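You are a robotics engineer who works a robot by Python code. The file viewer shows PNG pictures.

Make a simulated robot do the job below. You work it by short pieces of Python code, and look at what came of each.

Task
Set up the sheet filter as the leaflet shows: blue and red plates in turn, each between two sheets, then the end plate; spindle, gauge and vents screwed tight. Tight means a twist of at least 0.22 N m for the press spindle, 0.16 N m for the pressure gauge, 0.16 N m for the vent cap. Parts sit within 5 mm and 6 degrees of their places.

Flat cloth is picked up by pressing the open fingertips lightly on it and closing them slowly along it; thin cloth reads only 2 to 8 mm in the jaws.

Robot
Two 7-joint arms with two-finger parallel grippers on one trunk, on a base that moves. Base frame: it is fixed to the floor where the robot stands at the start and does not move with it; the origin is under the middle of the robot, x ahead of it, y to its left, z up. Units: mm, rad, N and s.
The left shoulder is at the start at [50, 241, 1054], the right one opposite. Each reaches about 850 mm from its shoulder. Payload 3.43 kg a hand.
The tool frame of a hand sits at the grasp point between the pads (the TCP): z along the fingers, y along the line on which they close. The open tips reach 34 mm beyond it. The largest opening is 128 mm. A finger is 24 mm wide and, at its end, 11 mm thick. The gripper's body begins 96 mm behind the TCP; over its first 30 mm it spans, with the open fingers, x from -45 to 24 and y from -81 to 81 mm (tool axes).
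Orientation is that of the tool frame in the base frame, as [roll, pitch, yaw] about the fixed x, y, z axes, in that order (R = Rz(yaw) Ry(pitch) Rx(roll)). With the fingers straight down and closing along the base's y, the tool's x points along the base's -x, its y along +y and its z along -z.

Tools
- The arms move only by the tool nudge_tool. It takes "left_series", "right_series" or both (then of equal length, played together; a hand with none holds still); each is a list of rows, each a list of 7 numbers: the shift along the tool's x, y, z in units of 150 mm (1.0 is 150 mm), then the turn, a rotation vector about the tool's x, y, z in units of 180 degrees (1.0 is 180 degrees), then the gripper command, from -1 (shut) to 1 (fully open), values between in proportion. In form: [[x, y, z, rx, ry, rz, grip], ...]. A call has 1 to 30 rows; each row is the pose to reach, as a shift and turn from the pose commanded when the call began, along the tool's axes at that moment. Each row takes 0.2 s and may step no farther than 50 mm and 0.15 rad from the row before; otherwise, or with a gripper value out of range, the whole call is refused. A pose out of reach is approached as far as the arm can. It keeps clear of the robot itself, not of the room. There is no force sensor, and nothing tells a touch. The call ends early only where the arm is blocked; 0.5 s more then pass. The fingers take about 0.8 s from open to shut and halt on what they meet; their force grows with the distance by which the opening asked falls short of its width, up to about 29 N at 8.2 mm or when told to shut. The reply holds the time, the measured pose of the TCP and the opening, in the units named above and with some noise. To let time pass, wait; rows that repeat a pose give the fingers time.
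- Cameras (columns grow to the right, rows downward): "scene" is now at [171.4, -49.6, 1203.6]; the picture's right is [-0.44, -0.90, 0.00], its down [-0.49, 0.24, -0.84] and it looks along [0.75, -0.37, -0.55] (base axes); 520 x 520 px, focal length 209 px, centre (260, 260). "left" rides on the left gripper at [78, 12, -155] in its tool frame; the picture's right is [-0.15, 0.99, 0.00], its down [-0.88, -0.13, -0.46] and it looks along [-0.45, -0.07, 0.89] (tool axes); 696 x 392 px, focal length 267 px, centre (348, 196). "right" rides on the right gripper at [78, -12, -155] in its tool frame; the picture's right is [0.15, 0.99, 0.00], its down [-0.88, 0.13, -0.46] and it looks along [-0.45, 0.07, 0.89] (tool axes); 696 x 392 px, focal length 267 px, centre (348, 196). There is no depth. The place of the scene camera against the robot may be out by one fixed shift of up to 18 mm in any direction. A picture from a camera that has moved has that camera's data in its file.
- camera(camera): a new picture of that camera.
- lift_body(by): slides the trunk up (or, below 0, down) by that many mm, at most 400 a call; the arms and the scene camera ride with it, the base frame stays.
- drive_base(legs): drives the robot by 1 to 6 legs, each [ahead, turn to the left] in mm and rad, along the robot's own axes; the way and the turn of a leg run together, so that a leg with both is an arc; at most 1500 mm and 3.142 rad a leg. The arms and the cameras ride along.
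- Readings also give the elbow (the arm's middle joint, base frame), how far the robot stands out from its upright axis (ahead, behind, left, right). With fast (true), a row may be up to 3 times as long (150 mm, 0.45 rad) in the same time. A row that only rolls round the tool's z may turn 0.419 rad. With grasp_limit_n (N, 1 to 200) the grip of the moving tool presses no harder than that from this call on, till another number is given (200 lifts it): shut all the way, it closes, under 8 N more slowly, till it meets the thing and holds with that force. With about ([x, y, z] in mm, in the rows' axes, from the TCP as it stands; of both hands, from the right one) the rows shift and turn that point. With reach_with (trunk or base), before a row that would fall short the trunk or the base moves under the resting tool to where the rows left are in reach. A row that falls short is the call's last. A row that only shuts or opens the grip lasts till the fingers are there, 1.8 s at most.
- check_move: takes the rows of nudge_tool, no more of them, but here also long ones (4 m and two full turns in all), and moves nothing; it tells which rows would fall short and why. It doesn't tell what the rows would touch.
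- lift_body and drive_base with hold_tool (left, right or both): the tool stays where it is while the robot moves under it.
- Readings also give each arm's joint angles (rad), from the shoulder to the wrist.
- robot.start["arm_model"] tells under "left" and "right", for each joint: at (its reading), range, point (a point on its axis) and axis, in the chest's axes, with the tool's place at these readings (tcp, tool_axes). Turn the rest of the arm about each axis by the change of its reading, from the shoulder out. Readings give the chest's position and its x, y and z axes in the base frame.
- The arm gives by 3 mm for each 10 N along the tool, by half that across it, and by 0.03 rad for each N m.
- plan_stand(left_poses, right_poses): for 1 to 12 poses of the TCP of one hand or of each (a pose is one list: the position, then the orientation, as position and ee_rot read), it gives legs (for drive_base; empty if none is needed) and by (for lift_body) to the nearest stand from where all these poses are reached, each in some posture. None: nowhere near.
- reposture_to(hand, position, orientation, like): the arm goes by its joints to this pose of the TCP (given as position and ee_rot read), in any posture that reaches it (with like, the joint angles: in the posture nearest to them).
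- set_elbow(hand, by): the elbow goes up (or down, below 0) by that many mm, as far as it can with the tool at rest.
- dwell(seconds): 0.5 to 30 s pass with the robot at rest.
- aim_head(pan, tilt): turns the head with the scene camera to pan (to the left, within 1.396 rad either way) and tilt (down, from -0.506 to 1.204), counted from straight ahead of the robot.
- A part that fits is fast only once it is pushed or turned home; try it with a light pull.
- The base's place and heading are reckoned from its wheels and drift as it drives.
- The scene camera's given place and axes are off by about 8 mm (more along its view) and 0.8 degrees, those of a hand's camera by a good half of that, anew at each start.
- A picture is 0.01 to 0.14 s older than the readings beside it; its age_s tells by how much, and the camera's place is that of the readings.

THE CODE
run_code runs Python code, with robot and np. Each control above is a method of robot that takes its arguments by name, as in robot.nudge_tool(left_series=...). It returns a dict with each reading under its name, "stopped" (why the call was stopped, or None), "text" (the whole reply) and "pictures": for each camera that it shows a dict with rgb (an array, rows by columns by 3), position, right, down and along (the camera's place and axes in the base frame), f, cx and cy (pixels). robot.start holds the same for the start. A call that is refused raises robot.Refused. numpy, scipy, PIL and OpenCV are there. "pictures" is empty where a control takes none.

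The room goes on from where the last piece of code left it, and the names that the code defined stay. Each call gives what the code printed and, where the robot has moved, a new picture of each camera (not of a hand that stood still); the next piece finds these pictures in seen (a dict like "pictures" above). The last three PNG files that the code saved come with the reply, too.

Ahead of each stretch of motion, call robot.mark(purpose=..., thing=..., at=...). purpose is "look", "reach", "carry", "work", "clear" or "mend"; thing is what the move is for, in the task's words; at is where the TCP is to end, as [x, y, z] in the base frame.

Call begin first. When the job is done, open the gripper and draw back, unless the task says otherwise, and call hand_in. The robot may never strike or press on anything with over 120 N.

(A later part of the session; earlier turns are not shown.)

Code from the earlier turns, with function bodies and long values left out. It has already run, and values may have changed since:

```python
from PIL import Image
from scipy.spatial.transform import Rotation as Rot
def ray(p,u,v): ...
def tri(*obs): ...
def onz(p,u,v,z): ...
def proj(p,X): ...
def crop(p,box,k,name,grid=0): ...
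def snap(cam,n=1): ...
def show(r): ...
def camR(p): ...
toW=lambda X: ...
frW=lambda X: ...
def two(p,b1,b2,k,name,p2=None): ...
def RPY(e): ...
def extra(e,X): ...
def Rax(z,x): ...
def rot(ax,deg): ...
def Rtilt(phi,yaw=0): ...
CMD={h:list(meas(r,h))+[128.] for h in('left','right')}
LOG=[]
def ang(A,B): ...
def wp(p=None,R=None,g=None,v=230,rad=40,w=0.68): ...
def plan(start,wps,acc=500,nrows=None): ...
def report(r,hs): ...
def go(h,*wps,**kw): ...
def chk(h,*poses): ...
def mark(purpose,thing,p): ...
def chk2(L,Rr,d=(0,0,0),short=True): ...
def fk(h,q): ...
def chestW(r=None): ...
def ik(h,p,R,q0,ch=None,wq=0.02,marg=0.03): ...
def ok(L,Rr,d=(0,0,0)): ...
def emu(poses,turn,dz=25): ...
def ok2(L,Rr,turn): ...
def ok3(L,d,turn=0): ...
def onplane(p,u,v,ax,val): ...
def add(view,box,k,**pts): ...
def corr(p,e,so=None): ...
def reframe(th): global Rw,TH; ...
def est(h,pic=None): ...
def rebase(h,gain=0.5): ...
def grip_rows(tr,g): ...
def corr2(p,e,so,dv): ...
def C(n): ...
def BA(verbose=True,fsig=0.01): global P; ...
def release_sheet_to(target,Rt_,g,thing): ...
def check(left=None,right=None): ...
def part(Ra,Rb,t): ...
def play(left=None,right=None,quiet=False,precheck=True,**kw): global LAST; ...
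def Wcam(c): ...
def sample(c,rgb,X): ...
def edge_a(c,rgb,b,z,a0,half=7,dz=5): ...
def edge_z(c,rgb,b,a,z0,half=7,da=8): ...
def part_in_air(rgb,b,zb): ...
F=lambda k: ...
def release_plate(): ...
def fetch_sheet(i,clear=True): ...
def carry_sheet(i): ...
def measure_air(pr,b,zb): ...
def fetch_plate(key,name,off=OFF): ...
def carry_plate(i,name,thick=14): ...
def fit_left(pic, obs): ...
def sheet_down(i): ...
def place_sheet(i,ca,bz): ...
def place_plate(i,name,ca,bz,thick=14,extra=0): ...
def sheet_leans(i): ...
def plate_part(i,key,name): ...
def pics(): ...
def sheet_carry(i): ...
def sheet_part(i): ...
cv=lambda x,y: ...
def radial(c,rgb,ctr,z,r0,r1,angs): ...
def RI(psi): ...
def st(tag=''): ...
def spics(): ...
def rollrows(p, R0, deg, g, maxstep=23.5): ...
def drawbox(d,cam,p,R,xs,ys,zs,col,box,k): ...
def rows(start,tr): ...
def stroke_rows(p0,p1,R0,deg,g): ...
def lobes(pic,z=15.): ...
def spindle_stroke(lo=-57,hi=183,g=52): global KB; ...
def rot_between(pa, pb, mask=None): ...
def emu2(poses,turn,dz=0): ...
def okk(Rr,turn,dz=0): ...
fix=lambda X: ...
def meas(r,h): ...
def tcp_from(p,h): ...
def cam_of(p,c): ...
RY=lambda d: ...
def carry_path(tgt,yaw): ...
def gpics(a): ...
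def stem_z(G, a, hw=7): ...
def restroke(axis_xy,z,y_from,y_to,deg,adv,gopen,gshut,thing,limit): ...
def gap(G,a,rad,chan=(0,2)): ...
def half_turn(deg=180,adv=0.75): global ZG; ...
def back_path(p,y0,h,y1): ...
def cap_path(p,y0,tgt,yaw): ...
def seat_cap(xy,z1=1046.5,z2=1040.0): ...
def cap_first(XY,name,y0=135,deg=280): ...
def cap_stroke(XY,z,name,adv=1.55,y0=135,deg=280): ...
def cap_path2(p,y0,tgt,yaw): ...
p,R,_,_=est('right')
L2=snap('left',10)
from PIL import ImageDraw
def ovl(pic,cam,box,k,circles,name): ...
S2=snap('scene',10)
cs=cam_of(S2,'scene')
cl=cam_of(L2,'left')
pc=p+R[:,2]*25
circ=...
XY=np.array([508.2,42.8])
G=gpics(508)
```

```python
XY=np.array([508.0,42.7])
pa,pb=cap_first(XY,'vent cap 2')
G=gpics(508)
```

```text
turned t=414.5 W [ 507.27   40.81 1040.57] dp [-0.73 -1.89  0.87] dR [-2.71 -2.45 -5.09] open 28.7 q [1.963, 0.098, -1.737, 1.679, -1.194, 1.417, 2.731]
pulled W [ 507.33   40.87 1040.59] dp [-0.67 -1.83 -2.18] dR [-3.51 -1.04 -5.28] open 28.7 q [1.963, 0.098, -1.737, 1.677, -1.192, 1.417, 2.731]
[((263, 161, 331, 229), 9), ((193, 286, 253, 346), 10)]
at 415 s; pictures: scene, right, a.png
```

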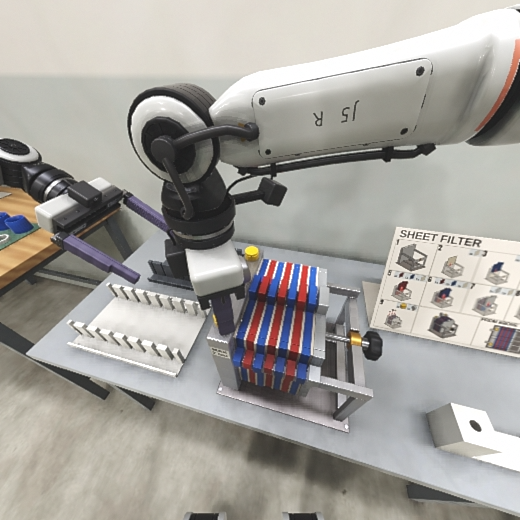

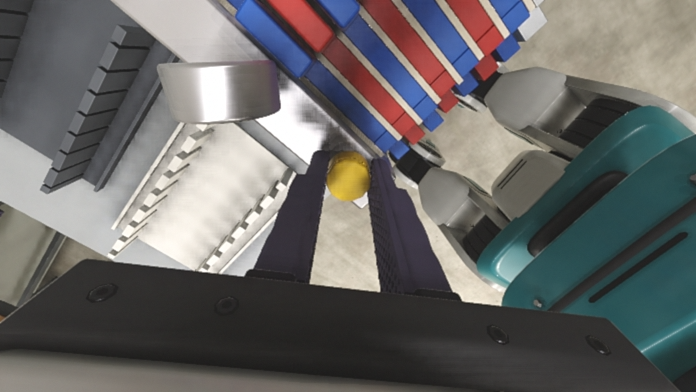

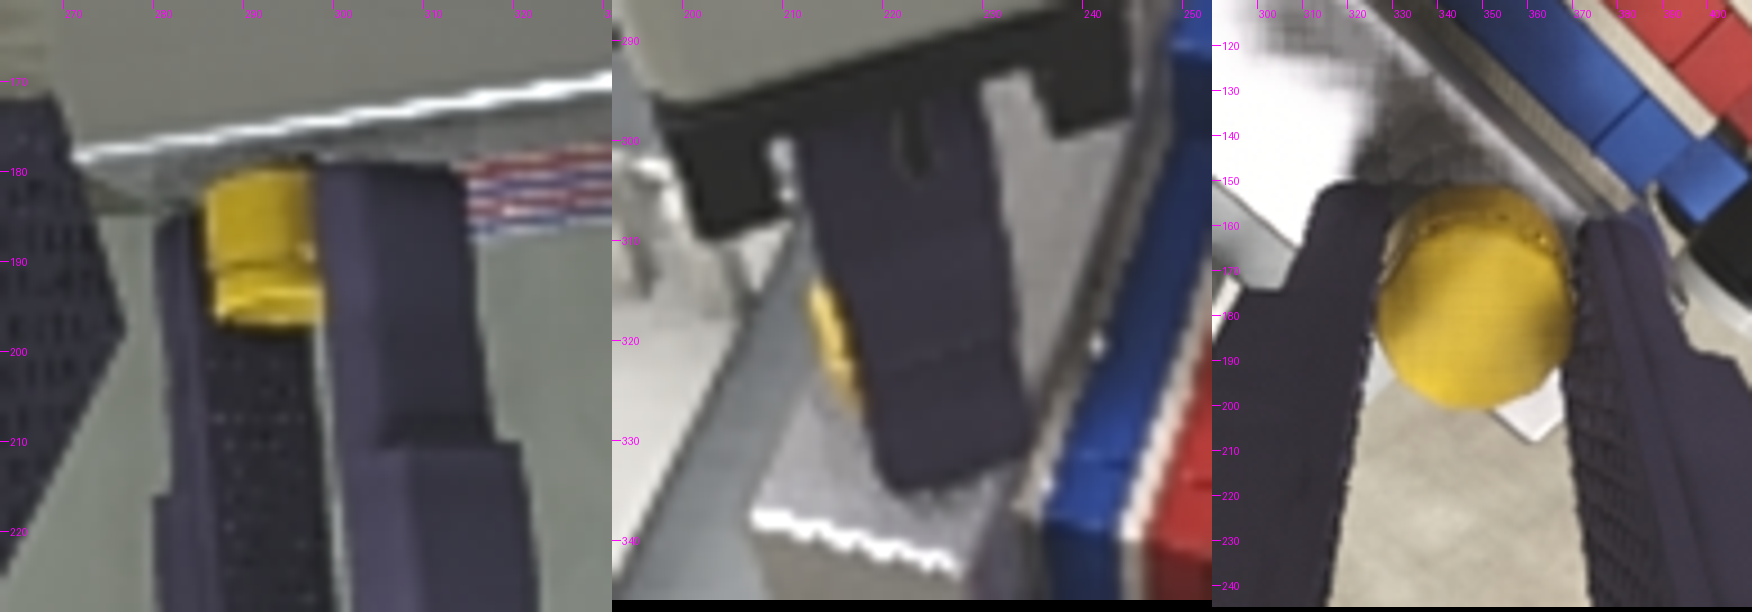

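```python
z=1041.0
for i in range(3):
    p,rv=cap_stroke(XY,z,'vent cap 2',adv=1.55 if i<2 else 1.3); z-=1.55
    if rv[2]>4: break
print(i)
RA=snap('right',4)
G=gpics(508)
```

```text
t=422.4 W [ 506.57   42.7  1039.31] dp [-1.43 -0.   -0.14] dR [ 1.27  2.47 -2.48] open 28.9 q [1.944, 0.103, -1.724, 1.682, -1.21, 1.424, 2.735]
t=430.1 W [ 506.27   43.07 1038.74] dp [-1.73  0.37  0.84] dR [ 1.7   2.61 -2.42] open 29.0 q [1.937, 0.101, -1.721, 1.682, -1.216, 1.424, 2.738]
t=437.5 W [ 506.96   41.67 1037.17] dp [-1.04 -1.03  0.57] dR [-0.14  1.46 17.16] open 28.3 q [1.916, 0.101, -1.712, 1.679, -1.234, 1.438, 2.724]
2
[((263, 160, 331, 228), 9), ((194, 287, 254, 347), 10)]
at 437 s; pictures: scene, right, a.png
```

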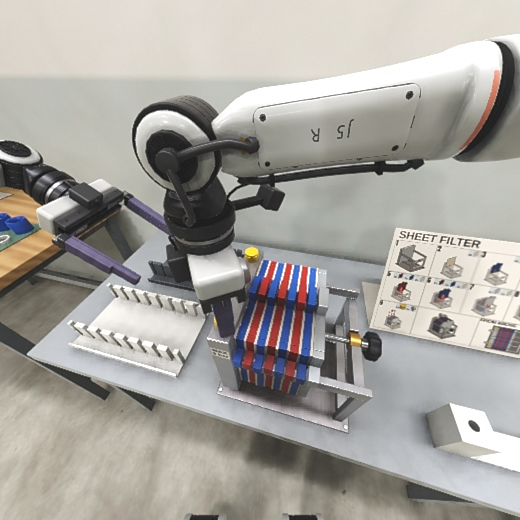

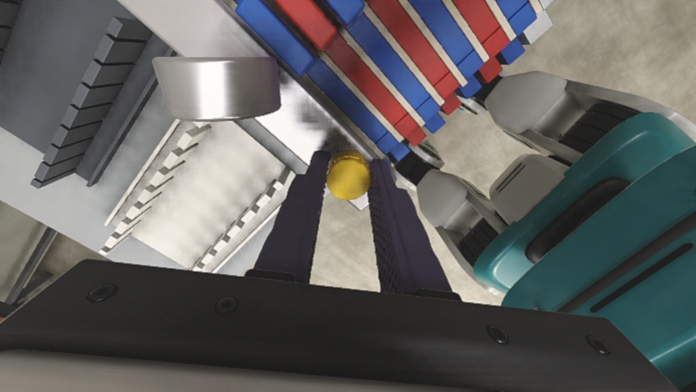

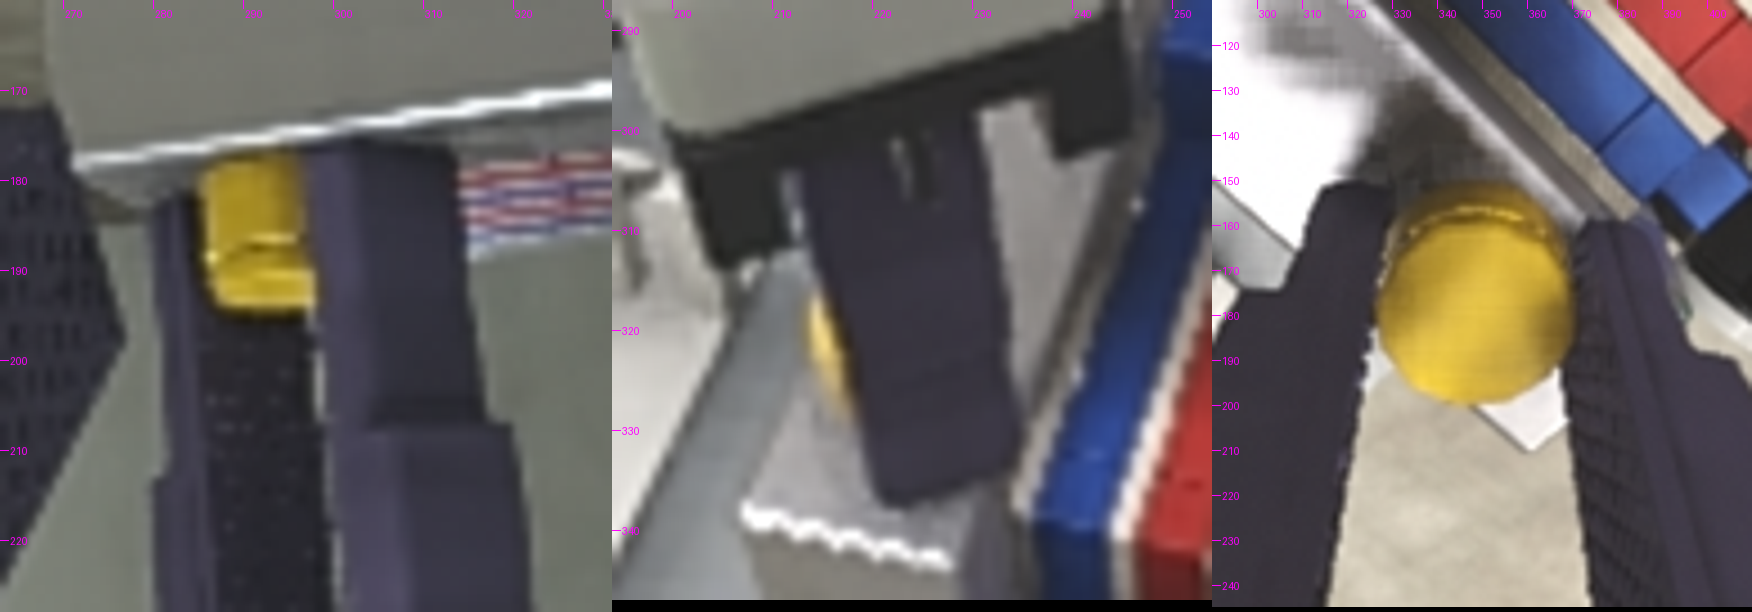

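```python
p0=CMD['right'][0].copy()
mark('clear','vent cap 2',p0)
play(right=[(p0,RY(-145),44)],quiet=True)
st('released')
RB=snap('right',4)
rv,n,e=rot_between(RA,RB);print(rv,n,e,'N m',rv[2]/30)
print(CMD['left'][0],Rot.from_matrix(CMD['left'][1]).as_euler('xyz'))
for end,yaw in(((560,-250,1130),-90),((520,-300,1130),-60),((480,-330,1120),-30)):
    tr=plan(CMD['right'],[wp(p0+[0,0,45],v=120,rad=0),wp(p0+[0,-5,90],g=70,v=200,rad=30),wp(end,RY(yaw),g=126)])
    print(end,len(tr),check(right=tr))
```

```text
released W [ 508.18   41.94 1036.49] dp [ 0.18 -0.76 -0.11] dR [-0.77  0.95 -2.31] open 43.6 q [1.916, 0.101, -1.714, 1.679, -1.236, 1.436, 2.738]
[ 0.33  3.29 18.1 ] 145 0.47 N m 0.6033002666322247
[ 595.16  233.34 1061.95] [-3.14  0.96  1.57]
(560, -250, 1130) 12 every row is in reach
(520, -300, 1130) 16 every row is in reach
(480, -330, 1120) 20 every row is in reach
at 438 s; pictures: scene, right
```

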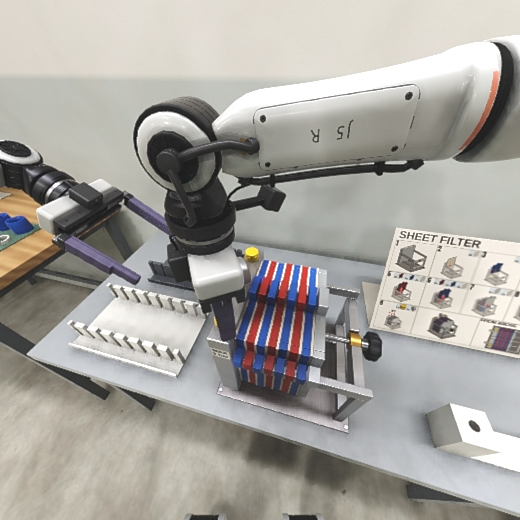

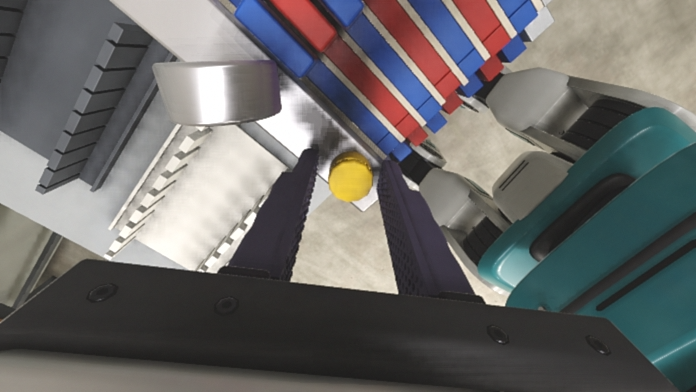

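```python
end=np.array([540,-250,1140.])
tr=plan(CMD['right'],[wp(p0+[0,0,45],v=120,rad=0),wp(p0+[0,-5,95],g=70,v=200,rad=30),wp(end,RY(-100),g=126)])
mark('clear','vent cap 2',end)
play(right=tr)
SF=snap('scene',10);LF=snap('left',10);RF=snap('right',8)
crop(SF,(190,215,400,440),5,'a.png',50)
crop(LF,(240,0,460,240),4.5,'b.png',50)
Image.fromarray(RF['rgb']).resize((1392,784),Image.LANCZOS).save('c.png')
```

```text
right t=440.9 W=[ 539.36 -251.2  1142.7 ] dp=[-0.64 -1.2   2.7 ] dR(mrad,W)=[5.68 0.02 3.57] open=123.9 q=[1.972, 1.059, -1.393, 2.129, -1.103, 1.892, 1.588] chest=1203.6
at 441 s; pictures: scene, right, a.png, b.png, c.png
```

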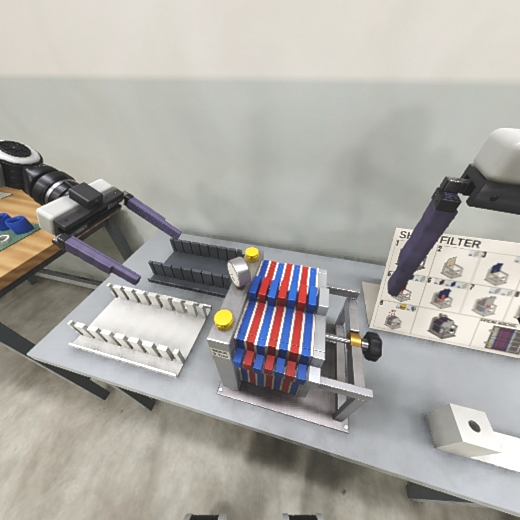

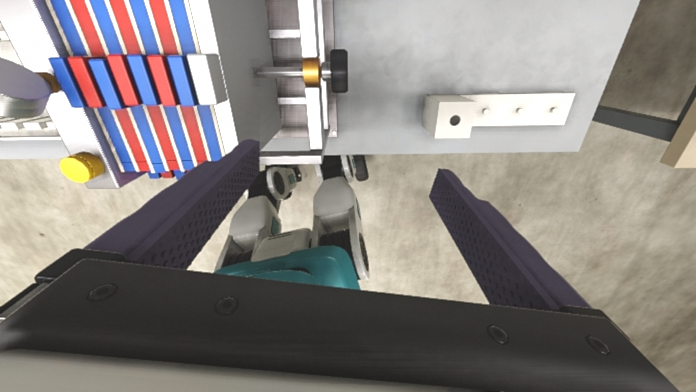

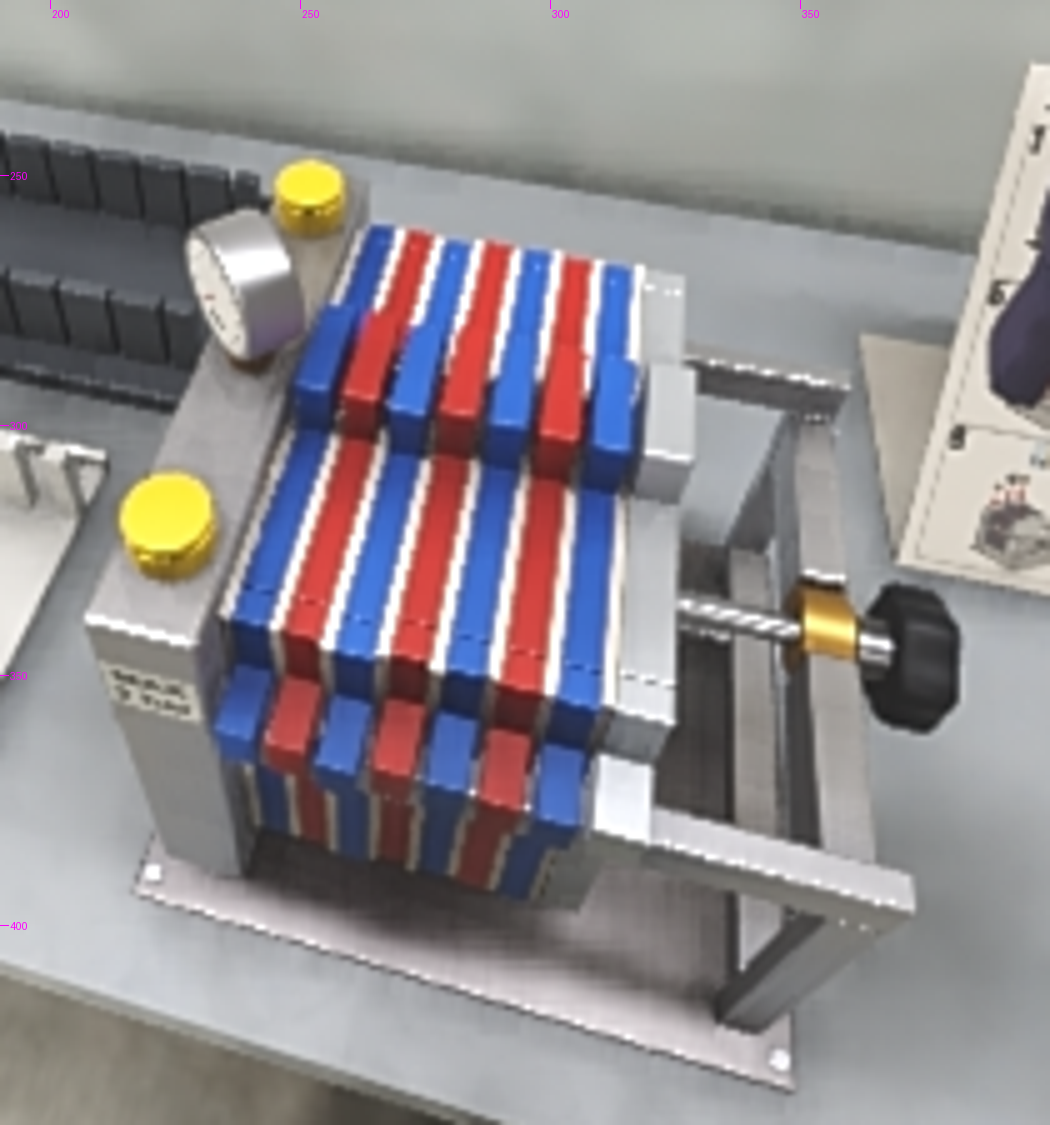

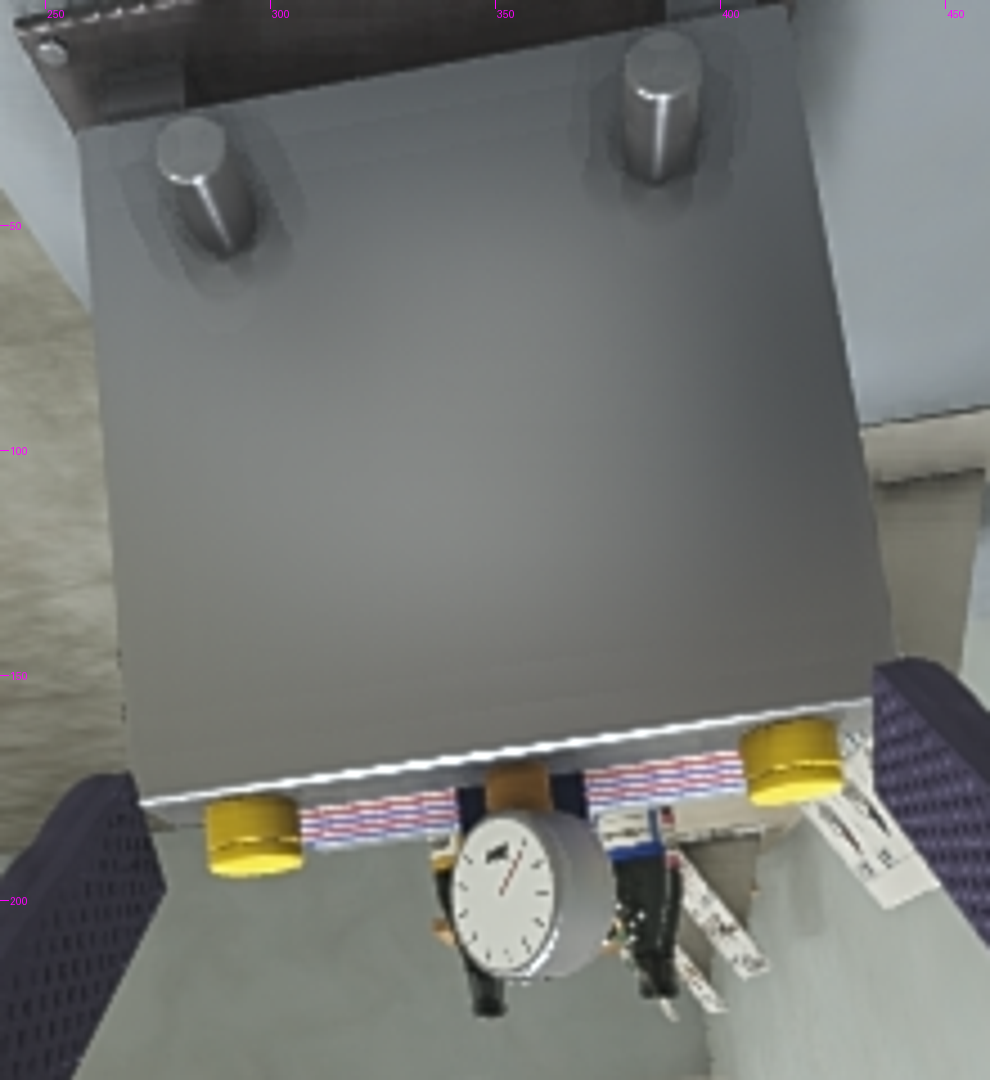

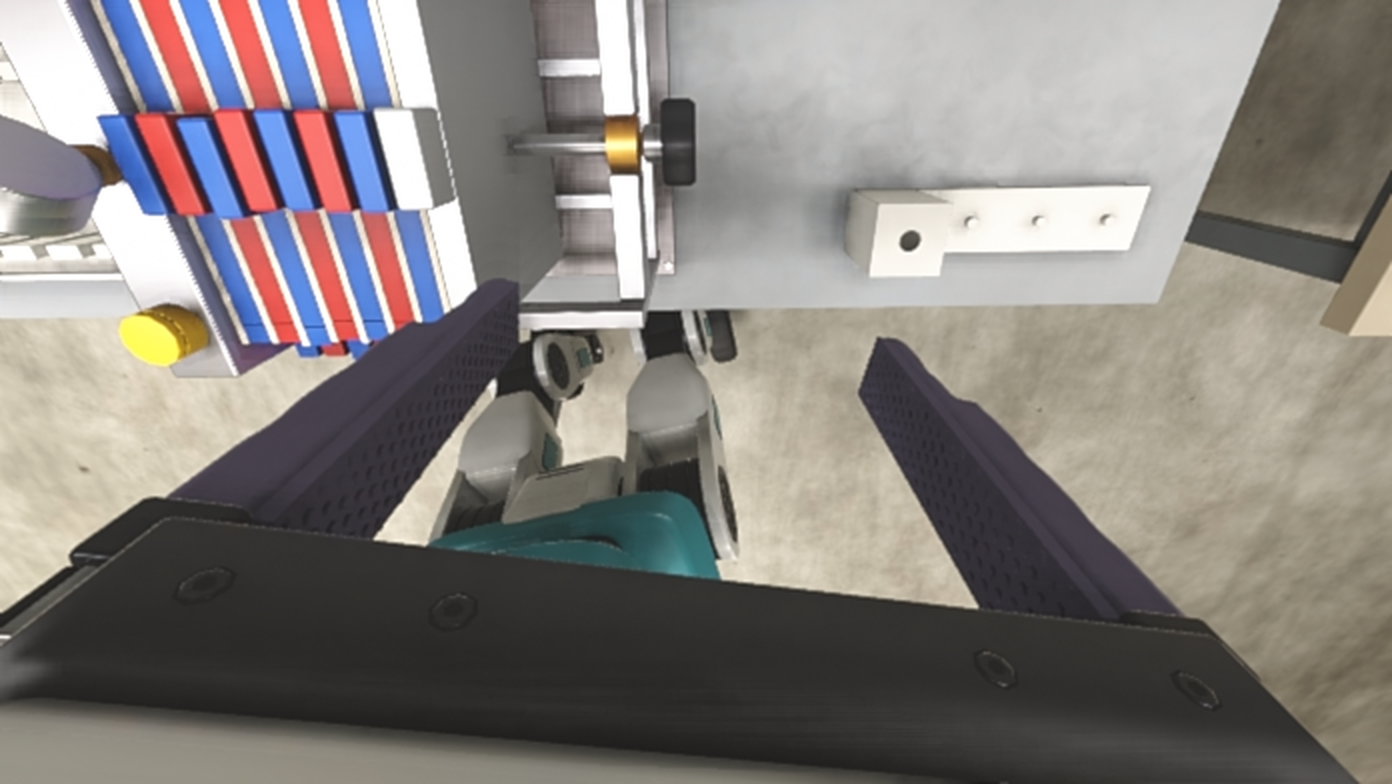

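Request:
hand_in()

```text
Handed in.
```

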